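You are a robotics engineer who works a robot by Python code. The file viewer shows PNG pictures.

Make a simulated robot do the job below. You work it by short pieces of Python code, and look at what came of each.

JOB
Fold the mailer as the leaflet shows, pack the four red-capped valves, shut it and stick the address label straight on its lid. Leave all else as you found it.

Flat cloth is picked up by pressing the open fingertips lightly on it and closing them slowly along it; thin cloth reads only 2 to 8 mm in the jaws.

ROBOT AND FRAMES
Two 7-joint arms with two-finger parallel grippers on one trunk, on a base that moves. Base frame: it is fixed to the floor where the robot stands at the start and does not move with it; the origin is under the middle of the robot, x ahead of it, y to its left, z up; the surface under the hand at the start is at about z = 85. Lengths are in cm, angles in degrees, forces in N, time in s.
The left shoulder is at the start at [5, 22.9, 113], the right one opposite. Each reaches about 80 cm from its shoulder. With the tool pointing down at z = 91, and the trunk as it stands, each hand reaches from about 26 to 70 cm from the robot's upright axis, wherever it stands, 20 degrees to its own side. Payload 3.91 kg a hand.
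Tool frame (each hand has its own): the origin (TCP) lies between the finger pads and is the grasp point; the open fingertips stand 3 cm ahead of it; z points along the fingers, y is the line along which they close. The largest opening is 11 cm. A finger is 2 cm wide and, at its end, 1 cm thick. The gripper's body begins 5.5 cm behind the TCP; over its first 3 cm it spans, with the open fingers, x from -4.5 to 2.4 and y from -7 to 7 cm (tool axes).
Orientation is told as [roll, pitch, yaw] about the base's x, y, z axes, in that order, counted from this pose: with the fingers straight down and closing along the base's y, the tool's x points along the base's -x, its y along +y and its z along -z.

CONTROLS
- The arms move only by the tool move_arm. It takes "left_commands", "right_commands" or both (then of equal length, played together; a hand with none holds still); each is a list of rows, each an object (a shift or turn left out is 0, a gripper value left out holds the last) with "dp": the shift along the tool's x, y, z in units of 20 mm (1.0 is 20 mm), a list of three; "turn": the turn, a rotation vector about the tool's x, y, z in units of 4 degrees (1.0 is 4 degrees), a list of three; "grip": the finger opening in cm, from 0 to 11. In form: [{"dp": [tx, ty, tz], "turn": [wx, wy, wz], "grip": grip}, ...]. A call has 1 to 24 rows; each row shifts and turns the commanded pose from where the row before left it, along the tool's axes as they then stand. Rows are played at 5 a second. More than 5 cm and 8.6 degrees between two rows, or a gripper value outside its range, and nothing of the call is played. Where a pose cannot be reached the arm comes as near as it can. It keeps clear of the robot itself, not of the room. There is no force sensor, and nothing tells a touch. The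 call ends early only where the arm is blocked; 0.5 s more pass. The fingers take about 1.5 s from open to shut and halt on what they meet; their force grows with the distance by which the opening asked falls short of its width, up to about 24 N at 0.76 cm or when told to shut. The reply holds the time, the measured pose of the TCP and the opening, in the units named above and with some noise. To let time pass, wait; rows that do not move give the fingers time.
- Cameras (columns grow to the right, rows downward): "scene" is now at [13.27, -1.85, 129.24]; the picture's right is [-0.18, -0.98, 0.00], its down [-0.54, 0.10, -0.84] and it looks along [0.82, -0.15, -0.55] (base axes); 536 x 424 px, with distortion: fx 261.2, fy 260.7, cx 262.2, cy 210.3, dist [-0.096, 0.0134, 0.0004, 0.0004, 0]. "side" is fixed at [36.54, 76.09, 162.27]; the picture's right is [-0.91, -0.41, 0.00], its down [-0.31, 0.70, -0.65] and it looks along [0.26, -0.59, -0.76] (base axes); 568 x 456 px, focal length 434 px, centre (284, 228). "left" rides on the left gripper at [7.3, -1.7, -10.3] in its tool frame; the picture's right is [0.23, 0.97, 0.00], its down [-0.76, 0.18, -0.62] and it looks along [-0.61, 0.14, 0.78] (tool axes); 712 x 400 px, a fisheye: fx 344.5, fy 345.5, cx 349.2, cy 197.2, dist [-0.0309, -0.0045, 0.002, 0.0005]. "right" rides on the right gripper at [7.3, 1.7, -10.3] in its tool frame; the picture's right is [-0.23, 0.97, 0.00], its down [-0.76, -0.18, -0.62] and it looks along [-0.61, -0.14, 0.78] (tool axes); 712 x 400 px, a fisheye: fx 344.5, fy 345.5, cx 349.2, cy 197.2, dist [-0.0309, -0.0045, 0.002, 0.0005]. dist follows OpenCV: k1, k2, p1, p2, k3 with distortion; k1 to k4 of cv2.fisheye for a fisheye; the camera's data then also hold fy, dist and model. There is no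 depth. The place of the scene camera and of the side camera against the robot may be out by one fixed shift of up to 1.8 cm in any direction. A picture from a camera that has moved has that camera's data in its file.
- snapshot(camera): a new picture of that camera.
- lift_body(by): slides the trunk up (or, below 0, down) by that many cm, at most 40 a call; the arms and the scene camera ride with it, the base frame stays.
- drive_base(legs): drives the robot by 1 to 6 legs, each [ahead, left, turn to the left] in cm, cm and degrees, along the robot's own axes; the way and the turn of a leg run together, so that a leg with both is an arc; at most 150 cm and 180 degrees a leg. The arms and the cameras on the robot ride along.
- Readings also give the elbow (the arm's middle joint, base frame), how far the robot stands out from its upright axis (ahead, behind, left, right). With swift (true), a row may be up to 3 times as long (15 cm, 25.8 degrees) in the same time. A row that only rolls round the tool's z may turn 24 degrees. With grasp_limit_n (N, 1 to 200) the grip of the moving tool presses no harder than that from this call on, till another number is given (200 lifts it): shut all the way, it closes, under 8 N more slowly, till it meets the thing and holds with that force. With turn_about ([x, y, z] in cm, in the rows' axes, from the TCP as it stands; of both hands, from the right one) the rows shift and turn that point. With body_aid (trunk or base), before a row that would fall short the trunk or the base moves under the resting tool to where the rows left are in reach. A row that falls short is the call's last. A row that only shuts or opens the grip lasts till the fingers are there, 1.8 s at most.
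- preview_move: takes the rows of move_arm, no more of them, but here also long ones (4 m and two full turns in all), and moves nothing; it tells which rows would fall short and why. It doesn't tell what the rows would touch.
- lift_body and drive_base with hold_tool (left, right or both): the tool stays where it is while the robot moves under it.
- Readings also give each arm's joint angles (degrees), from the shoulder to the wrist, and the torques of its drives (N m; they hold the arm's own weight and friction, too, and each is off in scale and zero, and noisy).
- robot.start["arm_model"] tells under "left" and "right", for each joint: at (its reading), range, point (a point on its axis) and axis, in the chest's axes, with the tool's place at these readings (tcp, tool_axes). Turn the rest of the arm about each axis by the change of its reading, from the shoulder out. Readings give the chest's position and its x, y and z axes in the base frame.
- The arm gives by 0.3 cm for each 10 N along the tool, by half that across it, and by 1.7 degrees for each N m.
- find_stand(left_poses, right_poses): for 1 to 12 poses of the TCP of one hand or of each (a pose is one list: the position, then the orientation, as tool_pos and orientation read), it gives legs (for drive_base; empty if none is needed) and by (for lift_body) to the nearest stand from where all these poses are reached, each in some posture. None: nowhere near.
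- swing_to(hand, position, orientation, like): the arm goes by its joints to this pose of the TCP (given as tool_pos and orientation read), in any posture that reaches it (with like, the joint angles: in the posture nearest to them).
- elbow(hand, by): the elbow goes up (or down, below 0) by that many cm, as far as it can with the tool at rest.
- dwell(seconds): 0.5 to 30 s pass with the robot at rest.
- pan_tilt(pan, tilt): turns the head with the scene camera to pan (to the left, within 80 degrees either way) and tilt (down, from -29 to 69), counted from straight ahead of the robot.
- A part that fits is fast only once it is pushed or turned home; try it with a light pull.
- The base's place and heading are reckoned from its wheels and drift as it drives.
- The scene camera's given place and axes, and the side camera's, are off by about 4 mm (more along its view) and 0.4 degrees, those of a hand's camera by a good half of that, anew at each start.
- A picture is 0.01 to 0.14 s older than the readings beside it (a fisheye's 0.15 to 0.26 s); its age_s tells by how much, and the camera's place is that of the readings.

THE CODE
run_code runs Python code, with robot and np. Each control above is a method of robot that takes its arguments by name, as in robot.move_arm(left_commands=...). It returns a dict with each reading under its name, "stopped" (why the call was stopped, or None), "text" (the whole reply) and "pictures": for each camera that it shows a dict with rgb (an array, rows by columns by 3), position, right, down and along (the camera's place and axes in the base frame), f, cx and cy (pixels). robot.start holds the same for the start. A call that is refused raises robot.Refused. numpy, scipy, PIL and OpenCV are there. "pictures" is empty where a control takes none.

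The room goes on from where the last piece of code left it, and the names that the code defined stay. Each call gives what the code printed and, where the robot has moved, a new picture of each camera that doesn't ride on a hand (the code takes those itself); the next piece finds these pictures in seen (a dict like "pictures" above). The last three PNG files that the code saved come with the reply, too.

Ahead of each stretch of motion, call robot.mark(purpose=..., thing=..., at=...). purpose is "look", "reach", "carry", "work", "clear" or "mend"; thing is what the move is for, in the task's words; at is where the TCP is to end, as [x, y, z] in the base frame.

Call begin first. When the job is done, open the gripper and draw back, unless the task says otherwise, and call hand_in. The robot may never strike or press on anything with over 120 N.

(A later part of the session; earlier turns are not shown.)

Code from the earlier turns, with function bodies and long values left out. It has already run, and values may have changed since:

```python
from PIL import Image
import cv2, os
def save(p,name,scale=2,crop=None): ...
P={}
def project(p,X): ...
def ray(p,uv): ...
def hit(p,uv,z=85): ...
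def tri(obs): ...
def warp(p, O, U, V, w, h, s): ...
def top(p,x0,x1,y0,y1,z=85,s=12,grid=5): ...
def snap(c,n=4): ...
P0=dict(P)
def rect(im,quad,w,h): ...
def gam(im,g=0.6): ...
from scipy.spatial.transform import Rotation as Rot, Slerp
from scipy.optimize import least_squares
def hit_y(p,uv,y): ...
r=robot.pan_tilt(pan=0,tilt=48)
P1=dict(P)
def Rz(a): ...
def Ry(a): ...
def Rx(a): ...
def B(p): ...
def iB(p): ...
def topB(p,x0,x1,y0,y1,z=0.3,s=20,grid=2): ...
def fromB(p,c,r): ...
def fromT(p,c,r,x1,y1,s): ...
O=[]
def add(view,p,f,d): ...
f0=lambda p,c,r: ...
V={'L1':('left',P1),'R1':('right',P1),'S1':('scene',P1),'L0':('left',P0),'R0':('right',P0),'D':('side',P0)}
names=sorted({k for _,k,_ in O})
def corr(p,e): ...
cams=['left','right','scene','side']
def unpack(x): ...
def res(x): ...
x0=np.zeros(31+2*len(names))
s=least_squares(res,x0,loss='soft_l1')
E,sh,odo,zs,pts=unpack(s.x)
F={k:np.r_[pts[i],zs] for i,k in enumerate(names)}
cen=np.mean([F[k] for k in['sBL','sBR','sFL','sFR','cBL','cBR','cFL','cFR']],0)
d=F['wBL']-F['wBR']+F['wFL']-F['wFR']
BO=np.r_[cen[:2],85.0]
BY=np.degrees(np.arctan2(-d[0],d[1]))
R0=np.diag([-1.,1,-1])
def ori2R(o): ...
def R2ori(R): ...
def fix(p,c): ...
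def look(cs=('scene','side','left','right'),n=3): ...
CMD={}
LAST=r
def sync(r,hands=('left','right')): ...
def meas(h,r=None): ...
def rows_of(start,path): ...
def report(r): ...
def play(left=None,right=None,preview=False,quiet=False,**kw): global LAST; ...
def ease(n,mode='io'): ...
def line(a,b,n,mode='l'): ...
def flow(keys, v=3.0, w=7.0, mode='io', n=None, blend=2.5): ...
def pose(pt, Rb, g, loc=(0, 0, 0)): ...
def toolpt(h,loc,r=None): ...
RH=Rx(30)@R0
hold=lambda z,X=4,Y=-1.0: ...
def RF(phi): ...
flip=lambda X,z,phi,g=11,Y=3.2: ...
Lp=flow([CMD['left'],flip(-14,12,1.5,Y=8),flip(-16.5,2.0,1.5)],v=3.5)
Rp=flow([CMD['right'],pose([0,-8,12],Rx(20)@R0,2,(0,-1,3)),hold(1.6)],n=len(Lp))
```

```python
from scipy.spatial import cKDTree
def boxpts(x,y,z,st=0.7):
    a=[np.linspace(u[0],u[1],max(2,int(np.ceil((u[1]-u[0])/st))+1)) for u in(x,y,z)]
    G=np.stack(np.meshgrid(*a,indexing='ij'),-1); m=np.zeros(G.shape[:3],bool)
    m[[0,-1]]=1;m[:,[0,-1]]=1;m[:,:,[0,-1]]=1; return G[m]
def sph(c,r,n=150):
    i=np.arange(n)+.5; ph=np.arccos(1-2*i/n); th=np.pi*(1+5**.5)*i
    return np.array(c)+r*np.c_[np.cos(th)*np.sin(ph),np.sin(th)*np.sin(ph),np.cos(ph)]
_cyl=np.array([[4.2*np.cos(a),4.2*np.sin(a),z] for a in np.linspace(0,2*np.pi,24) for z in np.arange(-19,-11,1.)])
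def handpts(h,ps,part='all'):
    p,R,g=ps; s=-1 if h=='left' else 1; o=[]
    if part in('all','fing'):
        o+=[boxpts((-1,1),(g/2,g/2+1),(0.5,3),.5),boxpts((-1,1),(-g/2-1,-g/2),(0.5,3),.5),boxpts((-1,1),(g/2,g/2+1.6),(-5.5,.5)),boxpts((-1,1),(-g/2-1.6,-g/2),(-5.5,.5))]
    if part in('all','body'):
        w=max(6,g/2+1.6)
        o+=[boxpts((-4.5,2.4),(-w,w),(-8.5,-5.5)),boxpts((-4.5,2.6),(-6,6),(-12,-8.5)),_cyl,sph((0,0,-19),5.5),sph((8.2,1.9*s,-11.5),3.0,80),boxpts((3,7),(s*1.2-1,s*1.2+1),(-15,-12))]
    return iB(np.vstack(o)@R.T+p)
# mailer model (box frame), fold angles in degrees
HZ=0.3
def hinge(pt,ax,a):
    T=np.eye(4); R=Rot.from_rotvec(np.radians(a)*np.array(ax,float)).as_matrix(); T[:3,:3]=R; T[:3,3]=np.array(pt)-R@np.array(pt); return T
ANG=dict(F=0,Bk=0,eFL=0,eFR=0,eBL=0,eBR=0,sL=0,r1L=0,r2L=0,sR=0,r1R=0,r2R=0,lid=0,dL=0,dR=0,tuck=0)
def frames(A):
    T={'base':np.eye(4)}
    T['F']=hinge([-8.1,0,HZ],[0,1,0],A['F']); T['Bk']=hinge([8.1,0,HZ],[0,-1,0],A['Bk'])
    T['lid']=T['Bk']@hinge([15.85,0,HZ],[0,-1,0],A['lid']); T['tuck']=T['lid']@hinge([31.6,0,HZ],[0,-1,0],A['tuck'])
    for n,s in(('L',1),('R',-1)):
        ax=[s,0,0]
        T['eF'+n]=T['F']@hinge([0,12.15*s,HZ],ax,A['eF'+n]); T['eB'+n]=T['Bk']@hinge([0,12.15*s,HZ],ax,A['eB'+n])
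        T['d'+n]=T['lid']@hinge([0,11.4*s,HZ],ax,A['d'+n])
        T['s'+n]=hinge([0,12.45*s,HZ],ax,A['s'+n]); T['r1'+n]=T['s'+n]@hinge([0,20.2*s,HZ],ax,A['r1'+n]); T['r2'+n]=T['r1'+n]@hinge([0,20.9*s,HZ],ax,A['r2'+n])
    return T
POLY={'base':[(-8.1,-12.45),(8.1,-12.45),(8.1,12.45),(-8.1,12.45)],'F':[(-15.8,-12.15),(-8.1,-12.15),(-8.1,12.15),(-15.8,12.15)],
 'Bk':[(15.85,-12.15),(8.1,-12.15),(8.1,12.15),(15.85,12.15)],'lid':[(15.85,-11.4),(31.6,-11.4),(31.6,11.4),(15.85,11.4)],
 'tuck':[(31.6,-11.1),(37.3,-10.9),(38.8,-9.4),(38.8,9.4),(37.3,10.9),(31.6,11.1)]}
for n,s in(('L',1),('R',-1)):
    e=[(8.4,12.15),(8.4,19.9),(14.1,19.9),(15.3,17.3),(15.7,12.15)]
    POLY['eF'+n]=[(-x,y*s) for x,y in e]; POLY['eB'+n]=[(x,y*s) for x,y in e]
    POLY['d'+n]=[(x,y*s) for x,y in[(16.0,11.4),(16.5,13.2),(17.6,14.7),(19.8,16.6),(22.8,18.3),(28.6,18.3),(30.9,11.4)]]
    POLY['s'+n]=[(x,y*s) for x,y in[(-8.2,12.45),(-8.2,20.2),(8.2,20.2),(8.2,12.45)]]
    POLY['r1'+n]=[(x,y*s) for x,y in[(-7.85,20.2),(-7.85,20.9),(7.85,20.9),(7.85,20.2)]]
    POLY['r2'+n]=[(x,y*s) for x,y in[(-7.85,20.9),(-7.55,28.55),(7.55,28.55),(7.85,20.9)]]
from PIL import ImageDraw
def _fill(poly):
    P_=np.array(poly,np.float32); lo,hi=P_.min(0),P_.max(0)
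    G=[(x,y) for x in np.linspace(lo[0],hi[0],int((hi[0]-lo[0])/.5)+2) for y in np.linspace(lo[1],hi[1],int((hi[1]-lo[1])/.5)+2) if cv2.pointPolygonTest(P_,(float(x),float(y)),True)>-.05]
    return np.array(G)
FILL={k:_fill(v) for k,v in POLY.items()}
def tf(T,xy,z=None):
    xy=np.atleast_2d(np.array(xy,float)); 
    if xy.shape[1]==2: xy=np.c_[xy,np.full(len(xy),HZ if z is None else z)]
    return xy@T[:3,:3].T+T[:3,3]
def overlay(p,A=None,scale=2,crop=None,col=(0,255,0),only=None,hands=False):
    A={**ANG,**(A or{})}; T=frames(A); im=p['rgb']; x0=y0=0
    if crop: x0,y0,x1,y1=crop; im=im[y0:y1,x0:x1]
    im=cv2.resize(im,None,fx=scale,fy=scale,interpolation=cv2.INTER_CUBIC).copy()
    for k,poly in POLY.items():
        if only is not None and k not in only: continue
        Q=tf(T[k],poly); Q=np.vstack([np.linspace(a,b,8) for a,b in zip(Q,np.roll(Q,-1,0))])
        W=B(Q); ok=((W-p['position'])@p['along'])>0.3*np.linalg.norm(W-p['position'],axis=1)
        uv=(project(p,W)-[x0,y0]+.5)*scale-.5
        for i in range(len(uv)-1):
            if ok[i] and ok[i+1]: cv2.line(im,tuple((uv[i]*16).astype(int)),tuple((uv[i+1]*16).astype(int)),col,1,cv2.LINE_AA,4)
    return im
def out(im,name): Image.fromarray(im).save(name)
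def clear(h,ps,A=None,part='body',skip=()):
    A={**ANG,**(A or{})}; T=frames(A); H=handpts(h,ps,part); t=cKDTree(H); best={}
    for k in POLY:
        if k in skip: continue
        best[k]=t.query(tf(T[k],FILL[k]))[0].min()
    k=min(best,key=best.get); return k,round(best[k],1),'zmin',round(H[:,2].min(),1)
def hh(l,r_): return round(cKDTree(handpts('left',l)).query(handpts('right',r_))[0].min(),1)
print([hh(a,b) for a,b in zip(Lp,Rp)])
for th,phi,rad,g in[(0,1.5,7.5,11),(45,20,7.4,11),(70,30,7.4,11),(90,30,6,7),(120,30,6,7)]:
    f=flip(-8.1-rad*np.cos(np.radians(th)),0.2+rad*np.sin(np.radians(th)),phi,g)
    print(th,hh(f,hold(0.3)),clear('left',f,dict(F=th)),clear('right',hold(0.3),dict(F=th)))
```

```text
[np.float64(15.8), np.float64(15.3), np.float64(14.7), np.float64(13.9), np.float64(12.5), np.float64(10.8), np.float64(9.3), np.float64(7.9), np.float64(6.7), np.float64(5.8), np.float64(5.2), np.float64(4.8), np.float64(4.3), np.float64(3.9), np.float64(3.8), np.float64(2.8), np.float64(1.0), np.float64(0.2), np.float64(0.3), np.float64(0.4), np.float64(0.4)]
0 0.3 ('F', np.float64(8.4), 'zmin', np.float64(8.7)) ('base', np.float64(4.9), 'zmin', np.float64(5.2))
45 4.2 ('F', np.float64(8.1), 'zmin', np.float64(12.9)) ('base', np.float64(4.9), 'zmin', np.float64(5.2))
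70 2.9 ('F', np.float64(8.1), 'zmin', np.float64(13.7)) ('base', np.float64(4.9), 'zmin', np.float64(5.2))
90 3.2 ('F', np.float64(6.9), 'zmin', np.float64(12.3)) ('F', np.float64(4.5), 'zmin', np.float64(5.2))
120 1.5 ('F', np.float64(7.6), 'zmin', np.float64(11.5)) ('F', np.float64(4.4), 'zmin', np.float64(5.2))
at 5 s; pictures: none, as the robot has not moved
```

```python
for ro,pi,X,Y,Yf in[(40,0,5.5,-1,4),(45,0,5.5,-1,4),(40,10,5,-1,4),(40,15,4,-1,4),(45,15,4,-1,3.5)]:
    H=pose([X,Y,0.3],Ry(pi)@Rx(ro)@R0,0,(0,-1,3)); o=[]
    for th,phi,rad,g in[(0,1.5,7.5,11),(20,10,7.4,11),(45,20,7.4,11),(70,30,7.4,11),(90,30,6,7),(120,30,6,7)]:
        f=flip(-8.1-rad*np.cos(np.radians(th)),0.2+rad*np.sin(np.radians(th)),phi,g,Yf)
        o.append(float(hh(f,H)))
    print(ro,pi,X,Y,Yf,o,clear('right',H,dict(F=120)),clear('right',H,dict(F=90,Bk=115,lid=-30)))
```

```text
40 0 5.5 -1 4 [1.4, 4.0, 6.7, 5.6, 6.0, 3.8] ('Bk', np.float64(3.3), 'zmin', np.float64(3.6)) ('lid', np.float64(0.0), 'zmin', np.float64(3.6))
45 0 5.5 -1 4 [2.1, 4.8, 7.4, 6.4, 6.7, 4.8] ('base', np.float64(2.5), 'zmin', np.float64(2.8)) ('Bk', np.float64(0.0), 'zmin', np.float64(2.8))
40 10 5 -1 4 [2.8, 5.0, 7.4, 6.5, 6.8, 4.0] ('Bk', np.float64(2.5), 'zmin', np.float64(2.8)) ('lid', np.float64(0.1), 'zmin', np.float64(2.8))
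40 15 4 -1 4 [3.0, 5.1, 7.3, 6.5, 6.7, 4.0] ('Bk', np.float64(2.0), 'zmin', np.float64(2.3)) ('Bk', np.float64(0.1), 'zmin', np.float64(2.3))
45 15 4 -1 3.5 [3.2, 5.4, 7.7, 6.8, 7.1, 4.6] ('Bk', np.float64(1.2), 'zmin', np.float64(1.5)) ('eBR', np.float64(0.1), 'zmin', np.float64(1.5))
at 5 s; pictures: none, as the robot has not moved
```

```python
RH=Rx(42)@R0
hold=lambda z,X=5.5,Y=-1.0: pose([X,Y,z],RH,0,(0,-1,3))
flip=lambda X,z,phi,g=11,Y=4.5: pose([X,Y,z],RF(phi),g,(0,g/2,3))
Lp=flow([CMD['left'],flip(-15,11,1.5,Y=8),flip(-16.5,2.0,1.5)],v=3.5)
Rp=flow([CMD['right'],pose([2,-8,11],Rx(28)@R0,2,(0,-1,3)),hold(1.5)],n=len(Lp))
print(min(hh(a,b) for a,b in zip(Lp,Rp)))
robot.mark(purpose='reach',thing="the mailer's front wall and base",at=list(map(float,Lp[-1][0])))
play(Lp,Rp)
look()
out(overlay(P['left']),'a.png');out(overlay(P['right']),'b.png');out(overlay(P['scene']),'c.png')
```

```text
2.9
t 9.1 stopped None chest z 112.89
  left box [-10.99   4.53   4.97] err [ 0.09  0.03 -0.17] rot err [-0.1  -0.2  -0.04] gap 11.0 q [ 88.  24. -96. 120. -97.  86.   6.] elb [-10.  34.  27.]
  right box [ 5.37 -2.32  4.59] err [-0.13 -0.05  0.19] rot err [-0.1   0.3   0.06] gap 0.01 q [  67.   33.  -74.   89.  -81.   60. -134.] elb [-14. -38.  18.]
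at 9 s; pictures: scene, side, a.png, b.png, c.png
```

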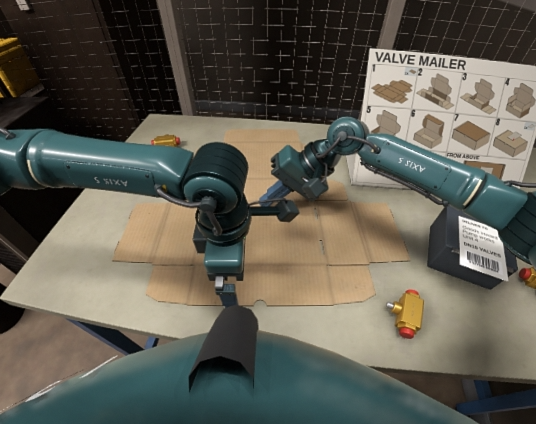

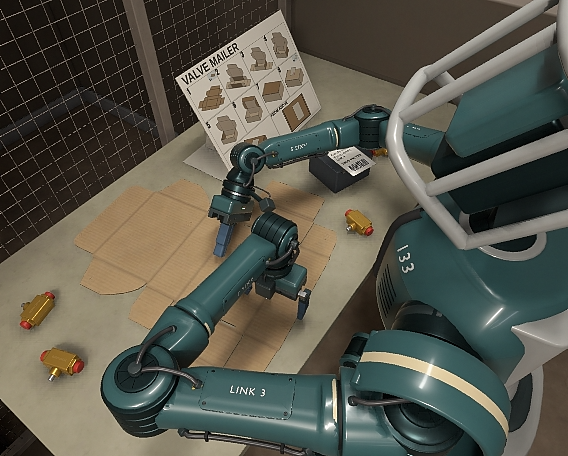

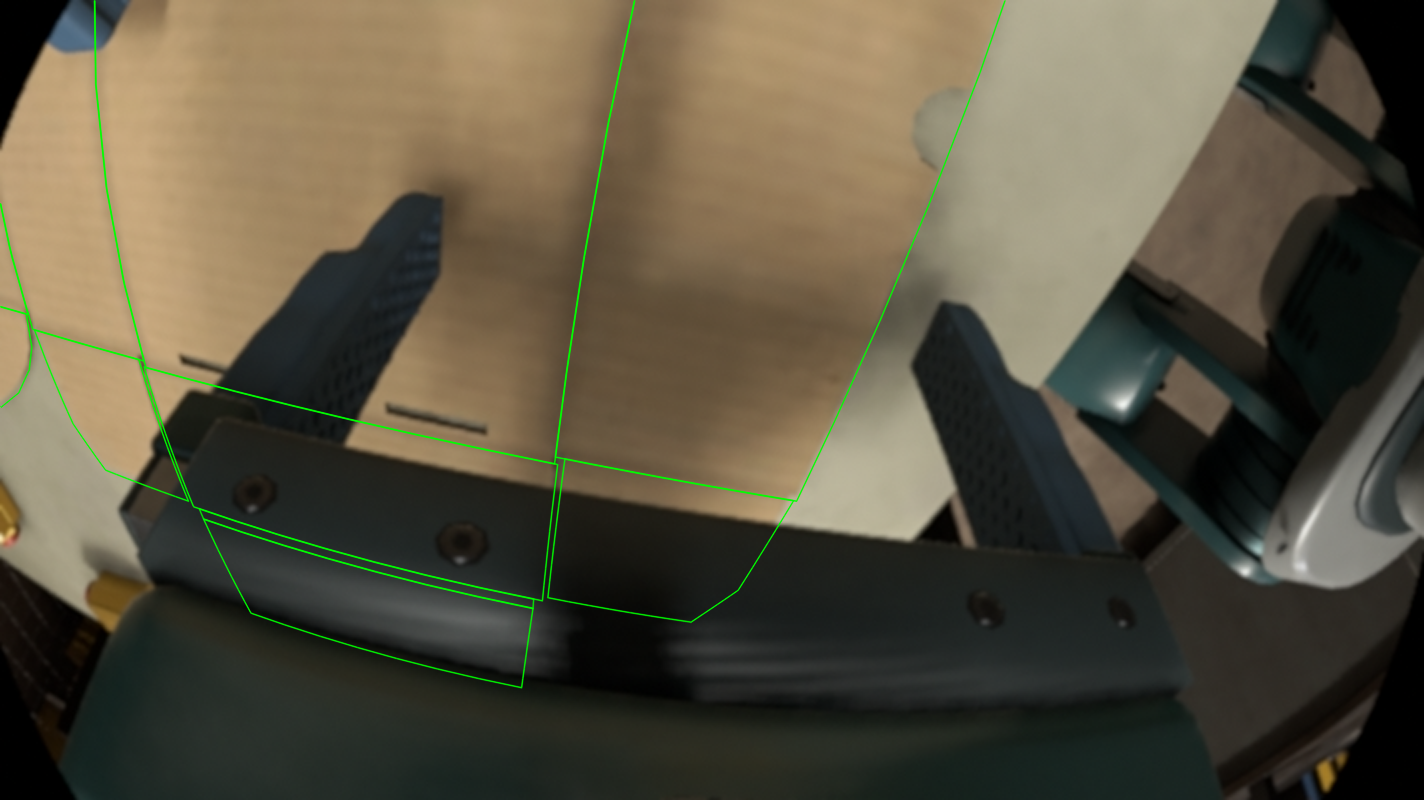

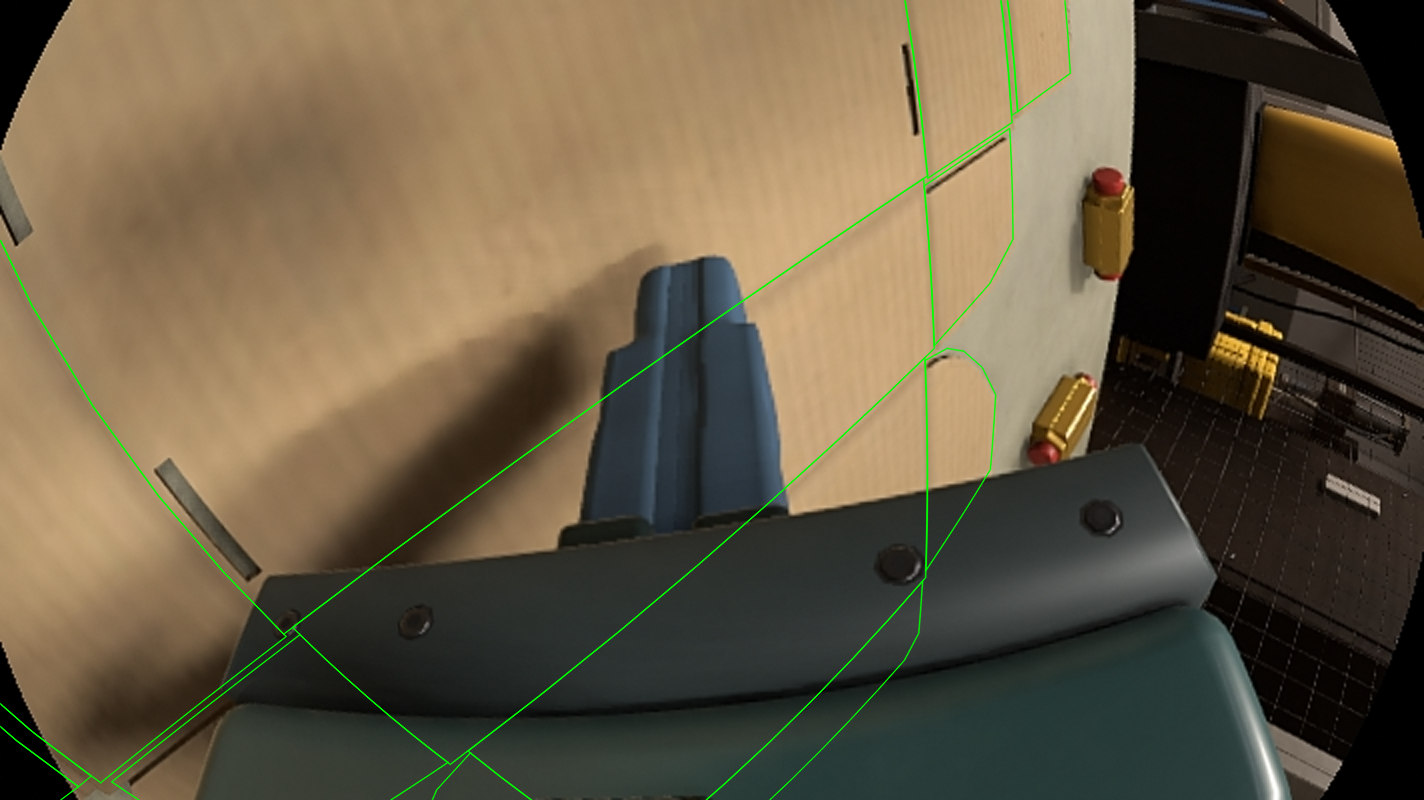

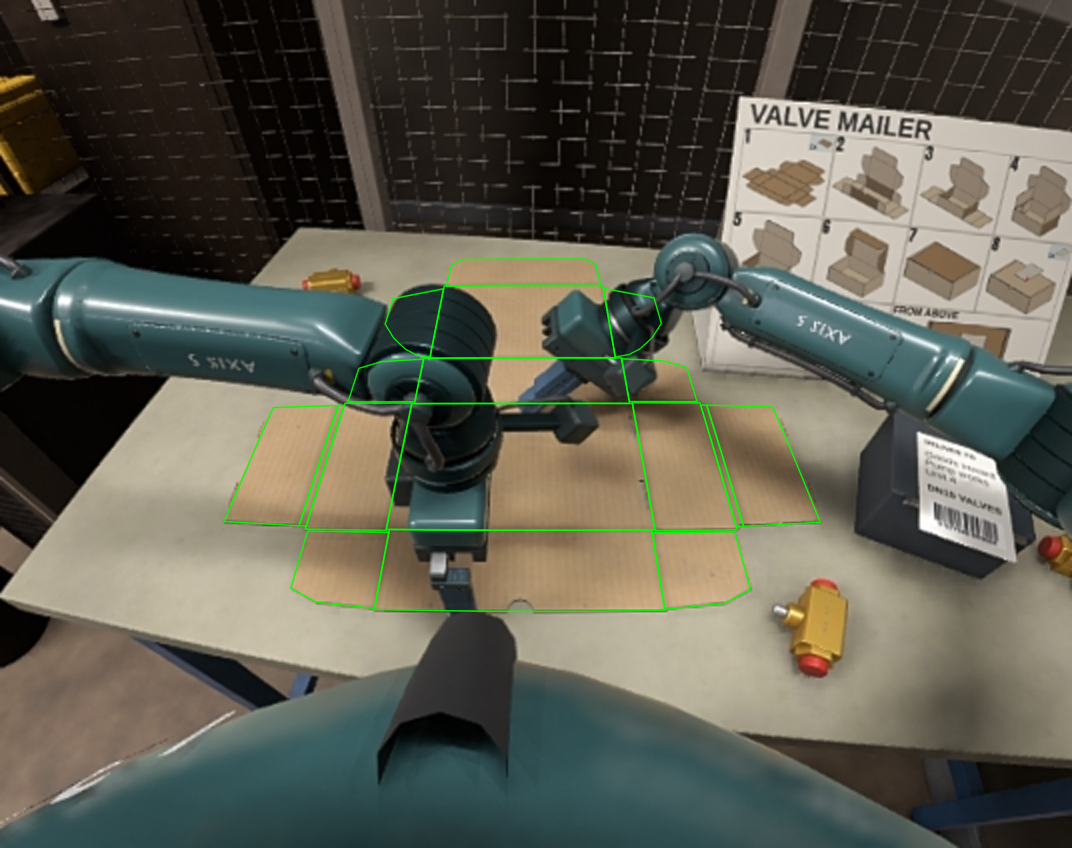

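```python
P2=dict(P); r2=LAST
def drawfing(im,p,h,scale=2,crop=(0,0),r=None):
    q,R,g=meas(h,r)
    for s in(1,-1):
        for Q in([(-1,s*g/2,3),(1,s*g/2,3),(1,s*(g/2+1),3),(-1,s*(g/2+1),3),(-1,s*g/2,3),(-1,s*g/2,-3)],[(1,s*g/2,3),(1,s*g/2,-3)]):
            uv=(project(p,np.array(Q)@R.T+q)-crop[:2]+.5)*scale-.5
            cv2.polylines(im,[(uv*16).astype(np.int32)],False,(255,0,0),1,cv2.LINE_AA,4)
    return im
c=(400,20,560,290); a=drawfing(overlay(P['left'],scale=4,crop=c),P['left'],'left',4,c)
c=(110,20,270,290); b=drawfing(overlay(P['left'],scale=4,crop=c),P['left'],'left',4,c)
out(gam(np.hstack([b,a]),.8),'a.png')
c=(260,100,420,280); out(drawfing(overlay(P['right'],scale=5,crop=c),P['right'],'right',5,c),'b.png')
S1=fix(P1['scene'],'scene'); Rr1=fix(P1['right'],'right'); L0=fix(P0['left'],'left'); D0=fix(P0['side'],'side')
for n,a,b in[('FL',(920,529),(361,92)),('FR',(1016,560),(226,86)),('BL',(917,432),(362,310)),('BR',(991,449),(243,293))]:
    X,e=tri([(S1,np.array(a)/2-.25),(Rr1,np.array(b)/2-.25)]); print(n,X,iB(X),e)
```

```text
FL [52.78 -1.83 92.76] [-12.78 -31.85   7.76] [array([-0.5, -0.1]), array([-0.7, -0.1])]
FR [49.13 -7.98 93.36] [-16.11 -38.18   8.36] [array([0.1, 0. ]), array([ 0.2, -0. ])]
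BL [62.81 -7.49 92.57] [ -2.47 -36.98   7.57] [array([-0.2, -0. ]), array([-0.3, -0. ])]
BR [ 58.68 -11.52  94.92] [ -6.39 -41.21   9.92] [array([ 2.2, -0.2]), array([ 2.9, -0.8])]
at 9 s; pictures: a.png, b.png
```

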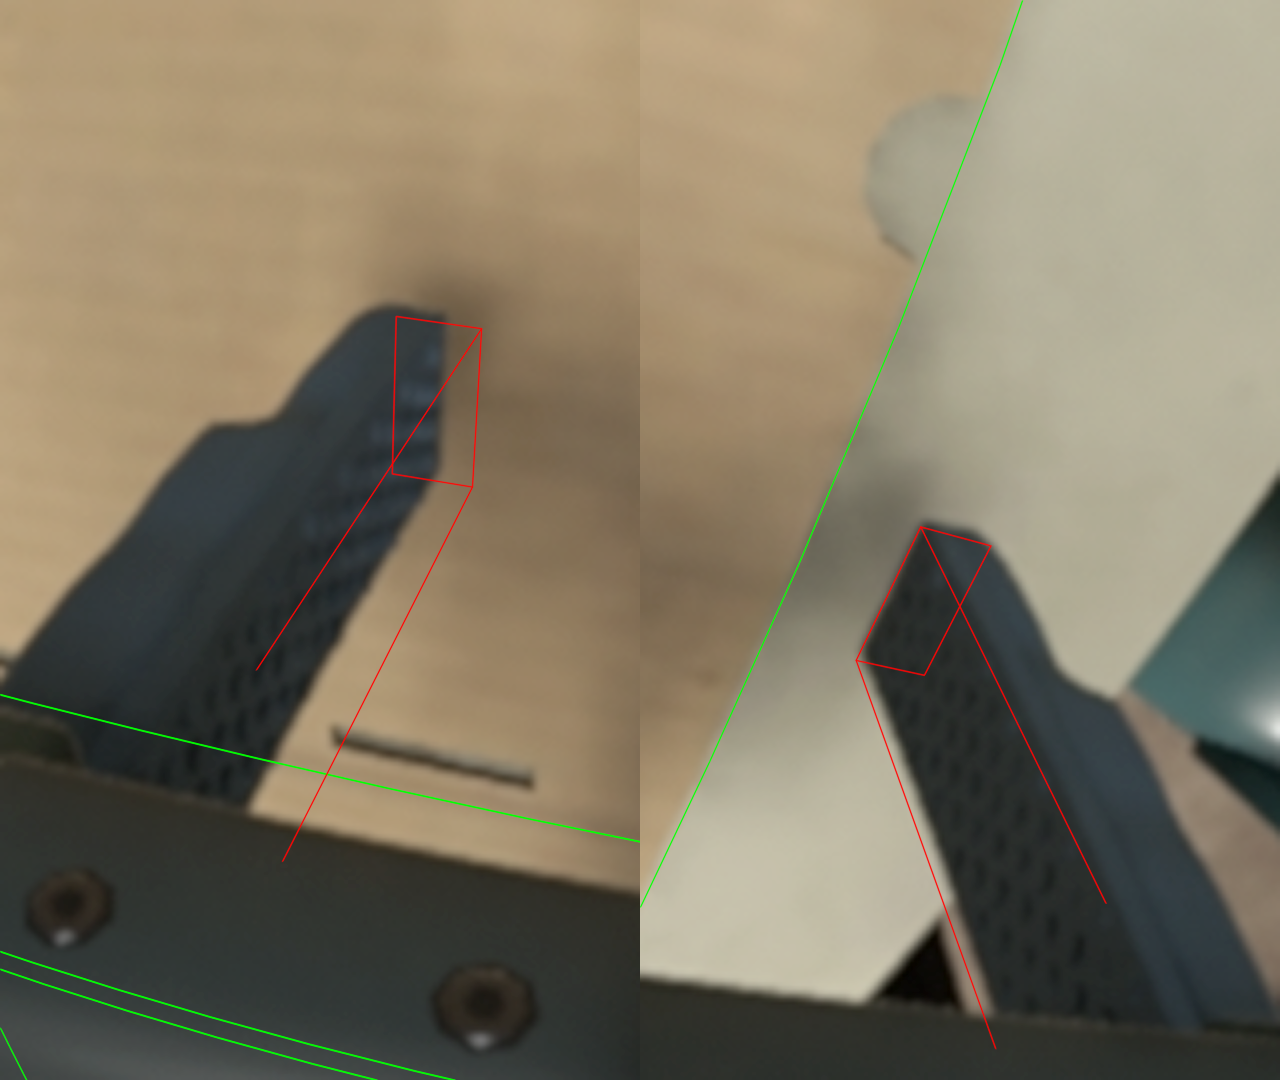

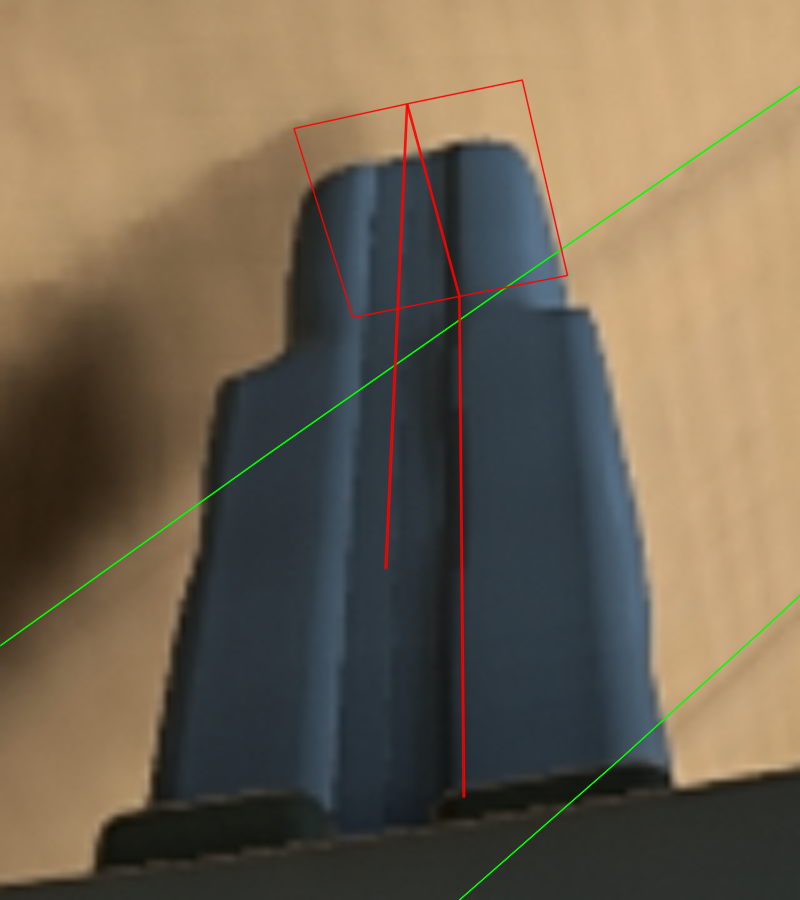

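```python
raw2={c:snap(c,3) for c in cams}
for h in('left','right'):
    for p,r_ in((raw2[h],LAST),(P0[h],robot.start)):
        q,R,g=meas(h,r_); print(h,(p['position']-q)@R, p['along']@R)
def toolcam(h):
    p=P0[h]; q,R,g=meas(h,robot.start); d=dict(p); s=-1 if h=='left' else 1
    d['position']=(p['position']-q)@R
    for k in('right','down','along'): d[k]=p[k]@R
    return d
TC={h:toolcam(h) for h in('left','right')}
FO=[('left',1,-1,(221.1,98.6)),('left',-1,-1,(219.4,137.1)),('left',1,1,(469.9,150.4)),('left',-1,1,(455.6,183.4)),
    ('right',1,-1,(227.3,159.2)),('right',-1,-1,(241.8,190.3)),('right',1,1,(469.3,107.3)),('right',-1,1,(470.2,145.8))]
V['L2']=('left',raw2);V['R2']=('right',raw2)
h2=lambda p,c,r:np.array([c,r])/2-.25
O=[o for o in O if o[0] not in('L2','R2')]
add('L2',None,h2,dict(notch=(913,128),sFL=(436,417)))
add('R2',None,h2,dict(sBR=(207,520),sBL=(911,90),cBL=(927,191),lL=(927,363),pL=(1050,35)))
res1=res
def res2(x):
    out_=list(res1(x[:-2])); E_=unpack(x[:-2])[0]; zt,hw=x[-2:]
    for h,sx,sy,uv in FO: out_+=list((project(corr(TC[h],E_[h]),[sx*hw,sy*5.5,zt])-uv)/0.7)
    return np.array(out_+[(zt-3)/.3,(hw-1)/.1])
s2=least_squares(res2,np.r_[s.x if hasattr(s,'x') else x0,3,1],loss='soft_l1')
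E,sh,odo,zs,pts=unpack(s2.x[:-2])
print(np.sqrt(np.mean(s2.fun**2)),E,sh,odo,zs,s2.x[-2:], 'sd z',np.sqrt(np.linalg.inv(s2.jac.T@s2.jac)[30,30]))
print(s2.fun[-18:])
F={k:np.r_[pts[i],zs] for i,k in enumerate(names)}
for k in names: print(k,iB(F[k]))
```

```text
left [  7.44  -1.83 -10.36] [-0.61  0.14  0.78]
left [  7.36  -1.79 -10.19] [-0.61  0.14  0.78]
right [  7.1    1.69 -10.19] [-0.61 -0.14  0.78]
right [  7.26   1.78 -10.26] [-0.61 -0.14  0.78]
1.1020019354523138 {'left': array([ 0.17,  0.17,  0.3 , -0.32,  0.07,  0.1 ]), 'right': array([ 0.04, -0.16, -0.23, -0.11, -0.04,  0.24]), 'scene': array([ 0.23,  0.17, -0.4 ,  0.08, -0.26,  0.21]), 'side': array([-0.21, -0.04, -0.33, -0.  , -0.25,  0.07])} [-0.41 -0.88  0.95] [ 0.31  0.37 -0.18] 85.20081637610438 [2.64 0.95] sd z 0.0692913399134035
[ 1.44  1.38  1.59  1.97  1.79 -0.32 -0.37 -0.38  0.63 -0.17  2.32  0.39 -1.36  1.07  0.57 -0.27 -1.2  -0.52]
cBL [ 8.62 12.55  0.2 ]
cBR [  8.53 -12.24   0.2 ]
cFL [-8.36 12.63  0.2 ]
cFR [ -8.35 -12.29   0.2 ]
eFL [-15.88  12.41   0.2 ]
eFR [-15.94 -12.17   0.2 ]
lL [16.23 11.6   0.2 ]
lR [ 16.15 -11.54   0.2 ]
notch [-15.02   0.3    0.2 ]
pE [-12.88 -16.71   0.2 ]
pL [ 4.72 24.89  0.2 ]
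pR [  0.67 -23.56   0.2 ]
sBL [ 4.54 12.12  0.2 ]
sBR [  4.41 -11.9    0.2 ]
sFL [-4.29 12.07  0.2 ]
sFR [ -4.28 -11.85   0.2 ]
tL [32.21 11.37  0.2 ]
tR [ 32.1  -11.13   0.2 ]
wBL [ 7.8  28.97  0.2 ]
wBR [  7.61 -28.75   0.2 ]
wFL [-7.49 28.95  0.2 ]
wFR [ -7.64 -28.7    0.2 ]
at 9 s; pictures: none, as the robot has not moved
```

```python
for h in TC: TC[h]['position']=np.array([7.3,-1.7 if h=='left' else 1.7,-10.3])
s2=least_squares(res2,s2.x,loss='soft_l1')
E,sh,odo,zs,pts=unpack(s2.x[:-2])
print(np.sqrt(np.mean(s2.fun**2)),E,sh,odo,zs,s2.x[-2:])
def true(h,p=None):
    p=p or robot.snapshot(camera=h)['pictures'][h]
    A=np.array([p['right'],p['down'],p['along']]).T; Bm=np.array([TC[h][k] for k in('right','down','along')]).T
    R=Rot.from_matrix(A@Bm.T).as_matrix(); return p['position']-R@TC[h]['position'],R,LAST[h+'_finger_gap']
def defl(h):
    p,R,g=true(h); c=CMD[h]
    return (p-c[0])@Rz(BY),np.degrees(Rot.from_matrix(R@c[1].T).as_rotvec())@Rz(BY)
def dd():
    for h in('left','right'): print(h,'defl',*defl(h),'tq',LAST[h+'_joint torques'])
dd()
Lp=line(CMD['left'],flip(-16.45,-0.25,1.5),5,'o'); Rp=line(CMD['right'],hold(-0.35),5,'o')
robot.mark(purpose='reach',thing="the mailer's front wall and base",at=list(map(float,Lp[-1][0])))
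play(Lp,Rp); dd()
```

```text
1.0885036024981352 {'left': array([ 0.12,  0.07,  0.26, -0.54,  0.02,  0.08]), 'right': array([ 0.15, -0.11, -0.26, -0.17, -0.13,  0.21]), 'scene': array([ 0.14,  0.13, -0.4 ,  0.09, -0.25,  0.22]), 'side': array([-0.16, -0.07, -0.13,  0.02, -0.22,  0.05])} [-0.3  -1.01  0.89] [ 0.22  0.25 -0.16] 85.33785000374574 [2.52 0.95]
left defl [ 0.15 -0.15 -0.13] [-0.28 -0.03  0.18] tq [9.95, 0.81, 5.21, 0.84, -0.11, -0.2, -0.06]
right defl [0.08 0.05 0.14] [0.02 0.11 0.21] tq [13.97, 0.91, 6.07, 2.1, 0.42, -0.4, -0.16]
t 10.3 stopped None chest z 112.67
  left box [-10.99   4.44   3.13] err [ 0.04 -0.06  0.24] rot err [-0.1   0.2  -0.04] gap 11.0 q [ 87.  24. -98. 120. -98.  83.   6.] elb [-10.  34.  26.]
  right box [ 5.44 -2.24  3.02] err [-0.06  0.03  0.47] rot err [0.2  0.   0.06] gap 0.01 q [  66.   33.  -74.   88.  -82.   59. -136.] elb [-14. -38.  17.]
left defl [ 0.21 -0.02  0.24] [-0.29  0.03 -0.04] tq [8.38, 1.57, 3.28, -0.14, -0.76, -0.14, -0.11]
right defl [0.01 0.05 0.44] [ 0.39 -0.36  0.05] tq [9.81, 0.45, 3.21, 1.06, -0.2, 0.07, -0.12]
at 10 s; pictures: scene, side
```

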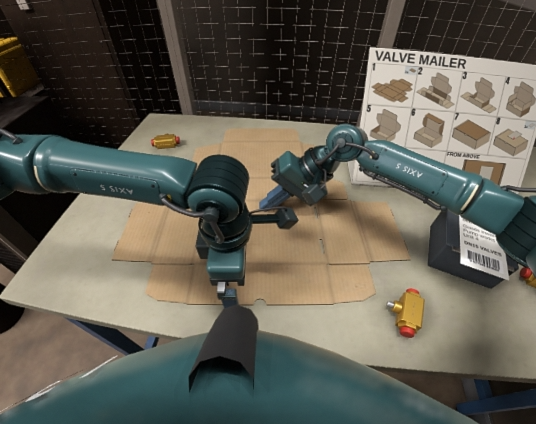

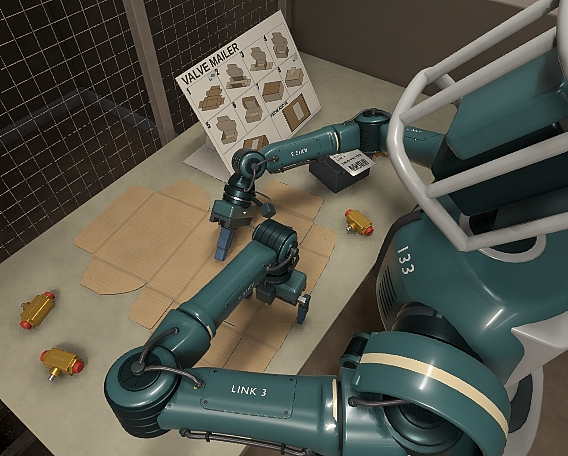

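```python
look()
save(P['side'],'a.png',6,(290,80,430,210))
c=(400,20,560,290); a=drawfing(overlay(P['left'],scale=4,crop=c),P['left'],'left',4,c)
c=(110,20,270,290); b=drawfing(overlay(P['left'],scale=4,crop=c),P['left'],'left',4,c)
out(gam(np.hstack([b,a]),.8),'b.png')
save(P['scene'],'c.png',6,(400,160,536,310))
```

```text
at 10 s; pictures: a.png, b.png, c.png
```

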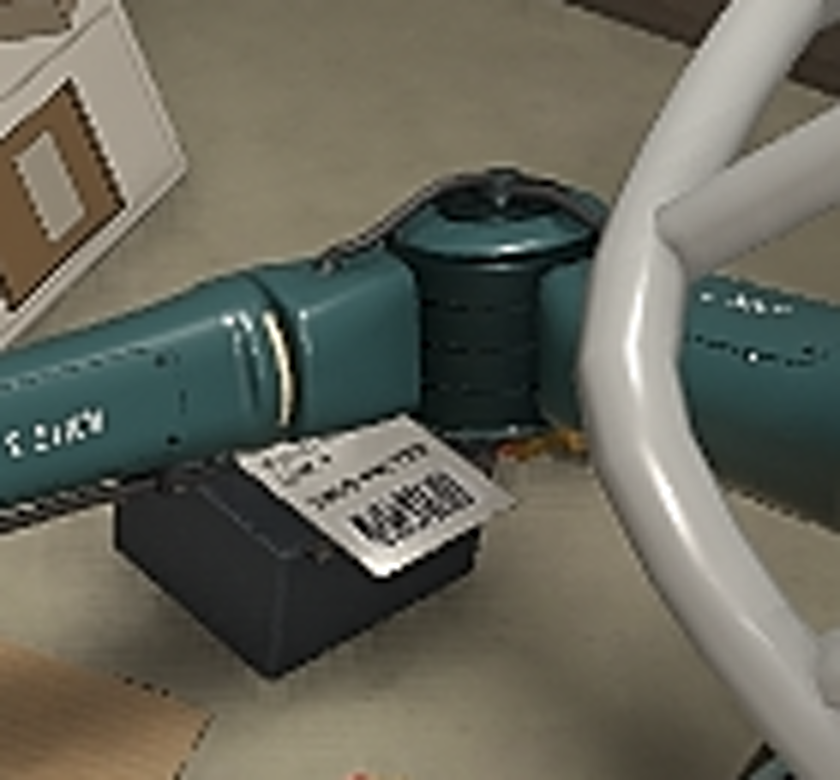

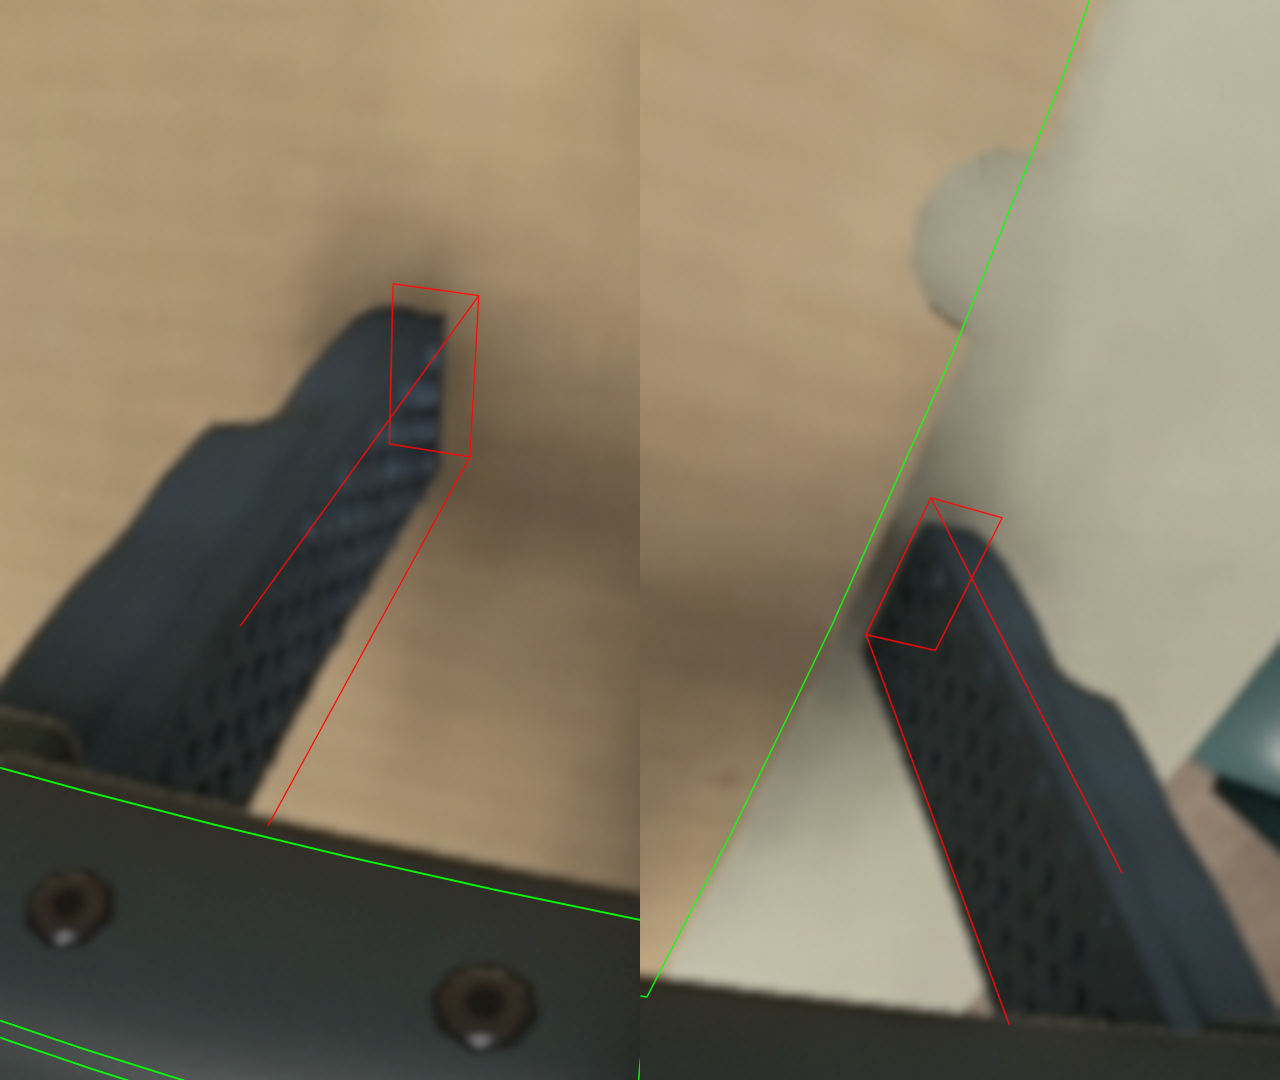

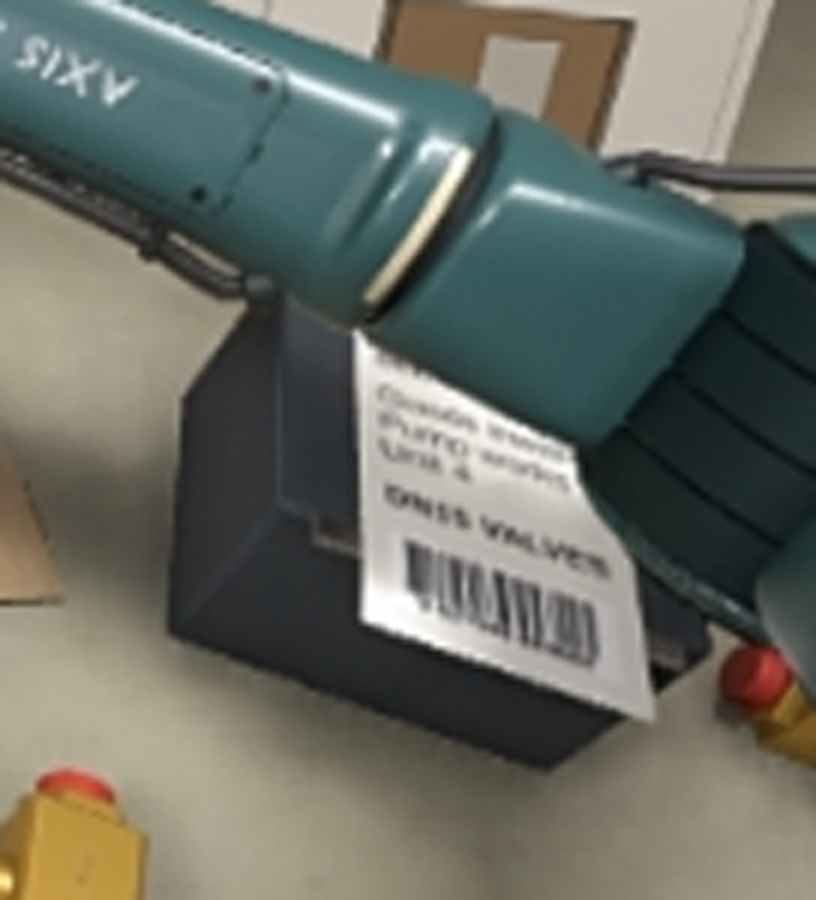

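```python
HX=-8.3
def farc(th,rad,phi,g=11,hz=0.12): return flip(HX-rad*np.cos(np.radians(th)),hz+rad*np.sin(np.radians(th)),phi,g)
Lp=[flip(-16.1,-0.2,1.5),flip(-15.8,-0.15,1.5),flip(-15.62,-0.12,1.5),flip(-15.62,-0.1,1.5)]+[farc(t,7.32,1.5+0.42*t) for t in(2,6,12,20,28,36,44,50)]
Rp=line(CMD['right'],hold(-0.65),2)
robot.mark(purpose='work',thing="fold up the mailer's front wall",at=list(map(float,Lp[-1][0])))
play(Lp,Rp); dd(); look()
out(overlay(P['left'],dict(F=50),only=['F','base','eFL','eFR']),'a.png');out(overlay(P['scene'],dict(F=50),3,(90,120,440,340)),'b.png')
```

```text
t 13.7 stopped None chest z 112.63
  left box [-9.    4.64 10.72] err [0.07 0.14 0.12] rot err [-0.4   0.1  -0.04] gap 11.0 q [  97.   23.  -95.  129. -108.   90.   16.] elb [-11.  34.  31.]
  right box [ 5.51 -2.36  3.06] err [ 0.01 -0.1   0.81] rot err [ 0.6  -0.3  -0.04] gap 0.01 q [  66.   33.  -74.   88.  -81.   59. -136.] elb [-14. -38.  17.]
left defl [ 0.13  0.13 -0.15] [-0.4   0.13  0.06] tq [8.96, 0.47, 4.99, -0.73, -0.45, -0.14, -0.11]
right defl [0.05 0.12 0.75] [ 0.66 -0.5  -0.02] tq [8.25, 0.3, 1.03, 1.27, -0.47, 0.64, -0.13]
at 14 s; pictures: scene, side, a.png, b.png
```

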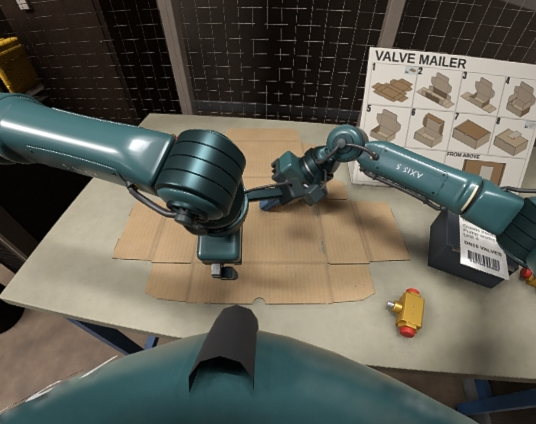

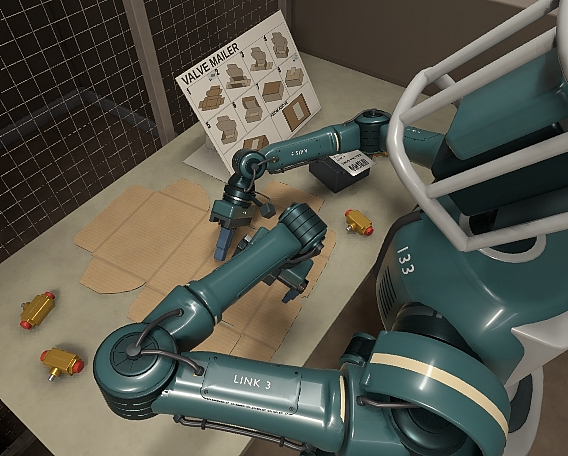

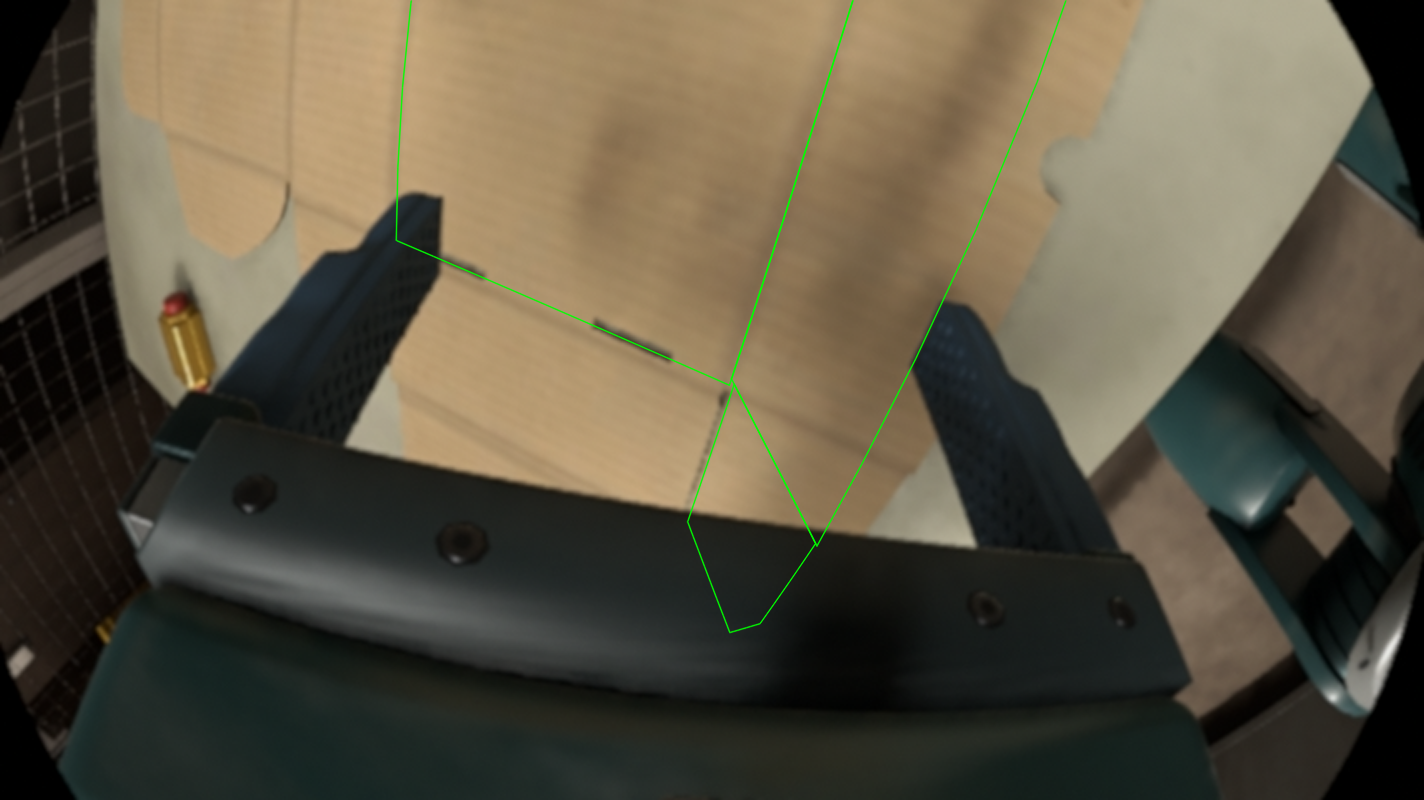

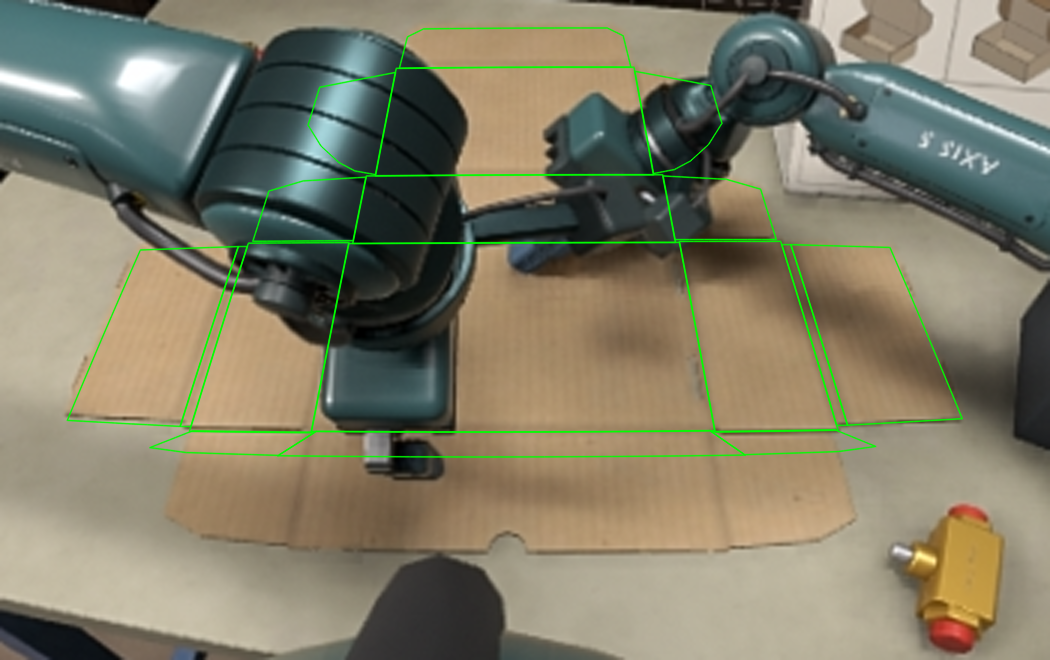

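```python
look(n=6); P3=dict(P)
a=topB(P['scene'],-20,10,-32,32); b=topB(fix(P1['scene'],'scene'),-20,10,-32,32)
out(np.vstack([a,b]),'a.png')
a=topB(P['side'],-20,10,-32,32); b=topB(fix(P0['side'],'side'),-20,10,-32,32)
out(np.vstack([a,b]),'b.png')
out(overlay(P['left'],dict(F=0),only=['F','base','eFL','eFR','sL']),'c.png')
```

```text
at 14 s; pictures: a.png, b.png, c.png
```

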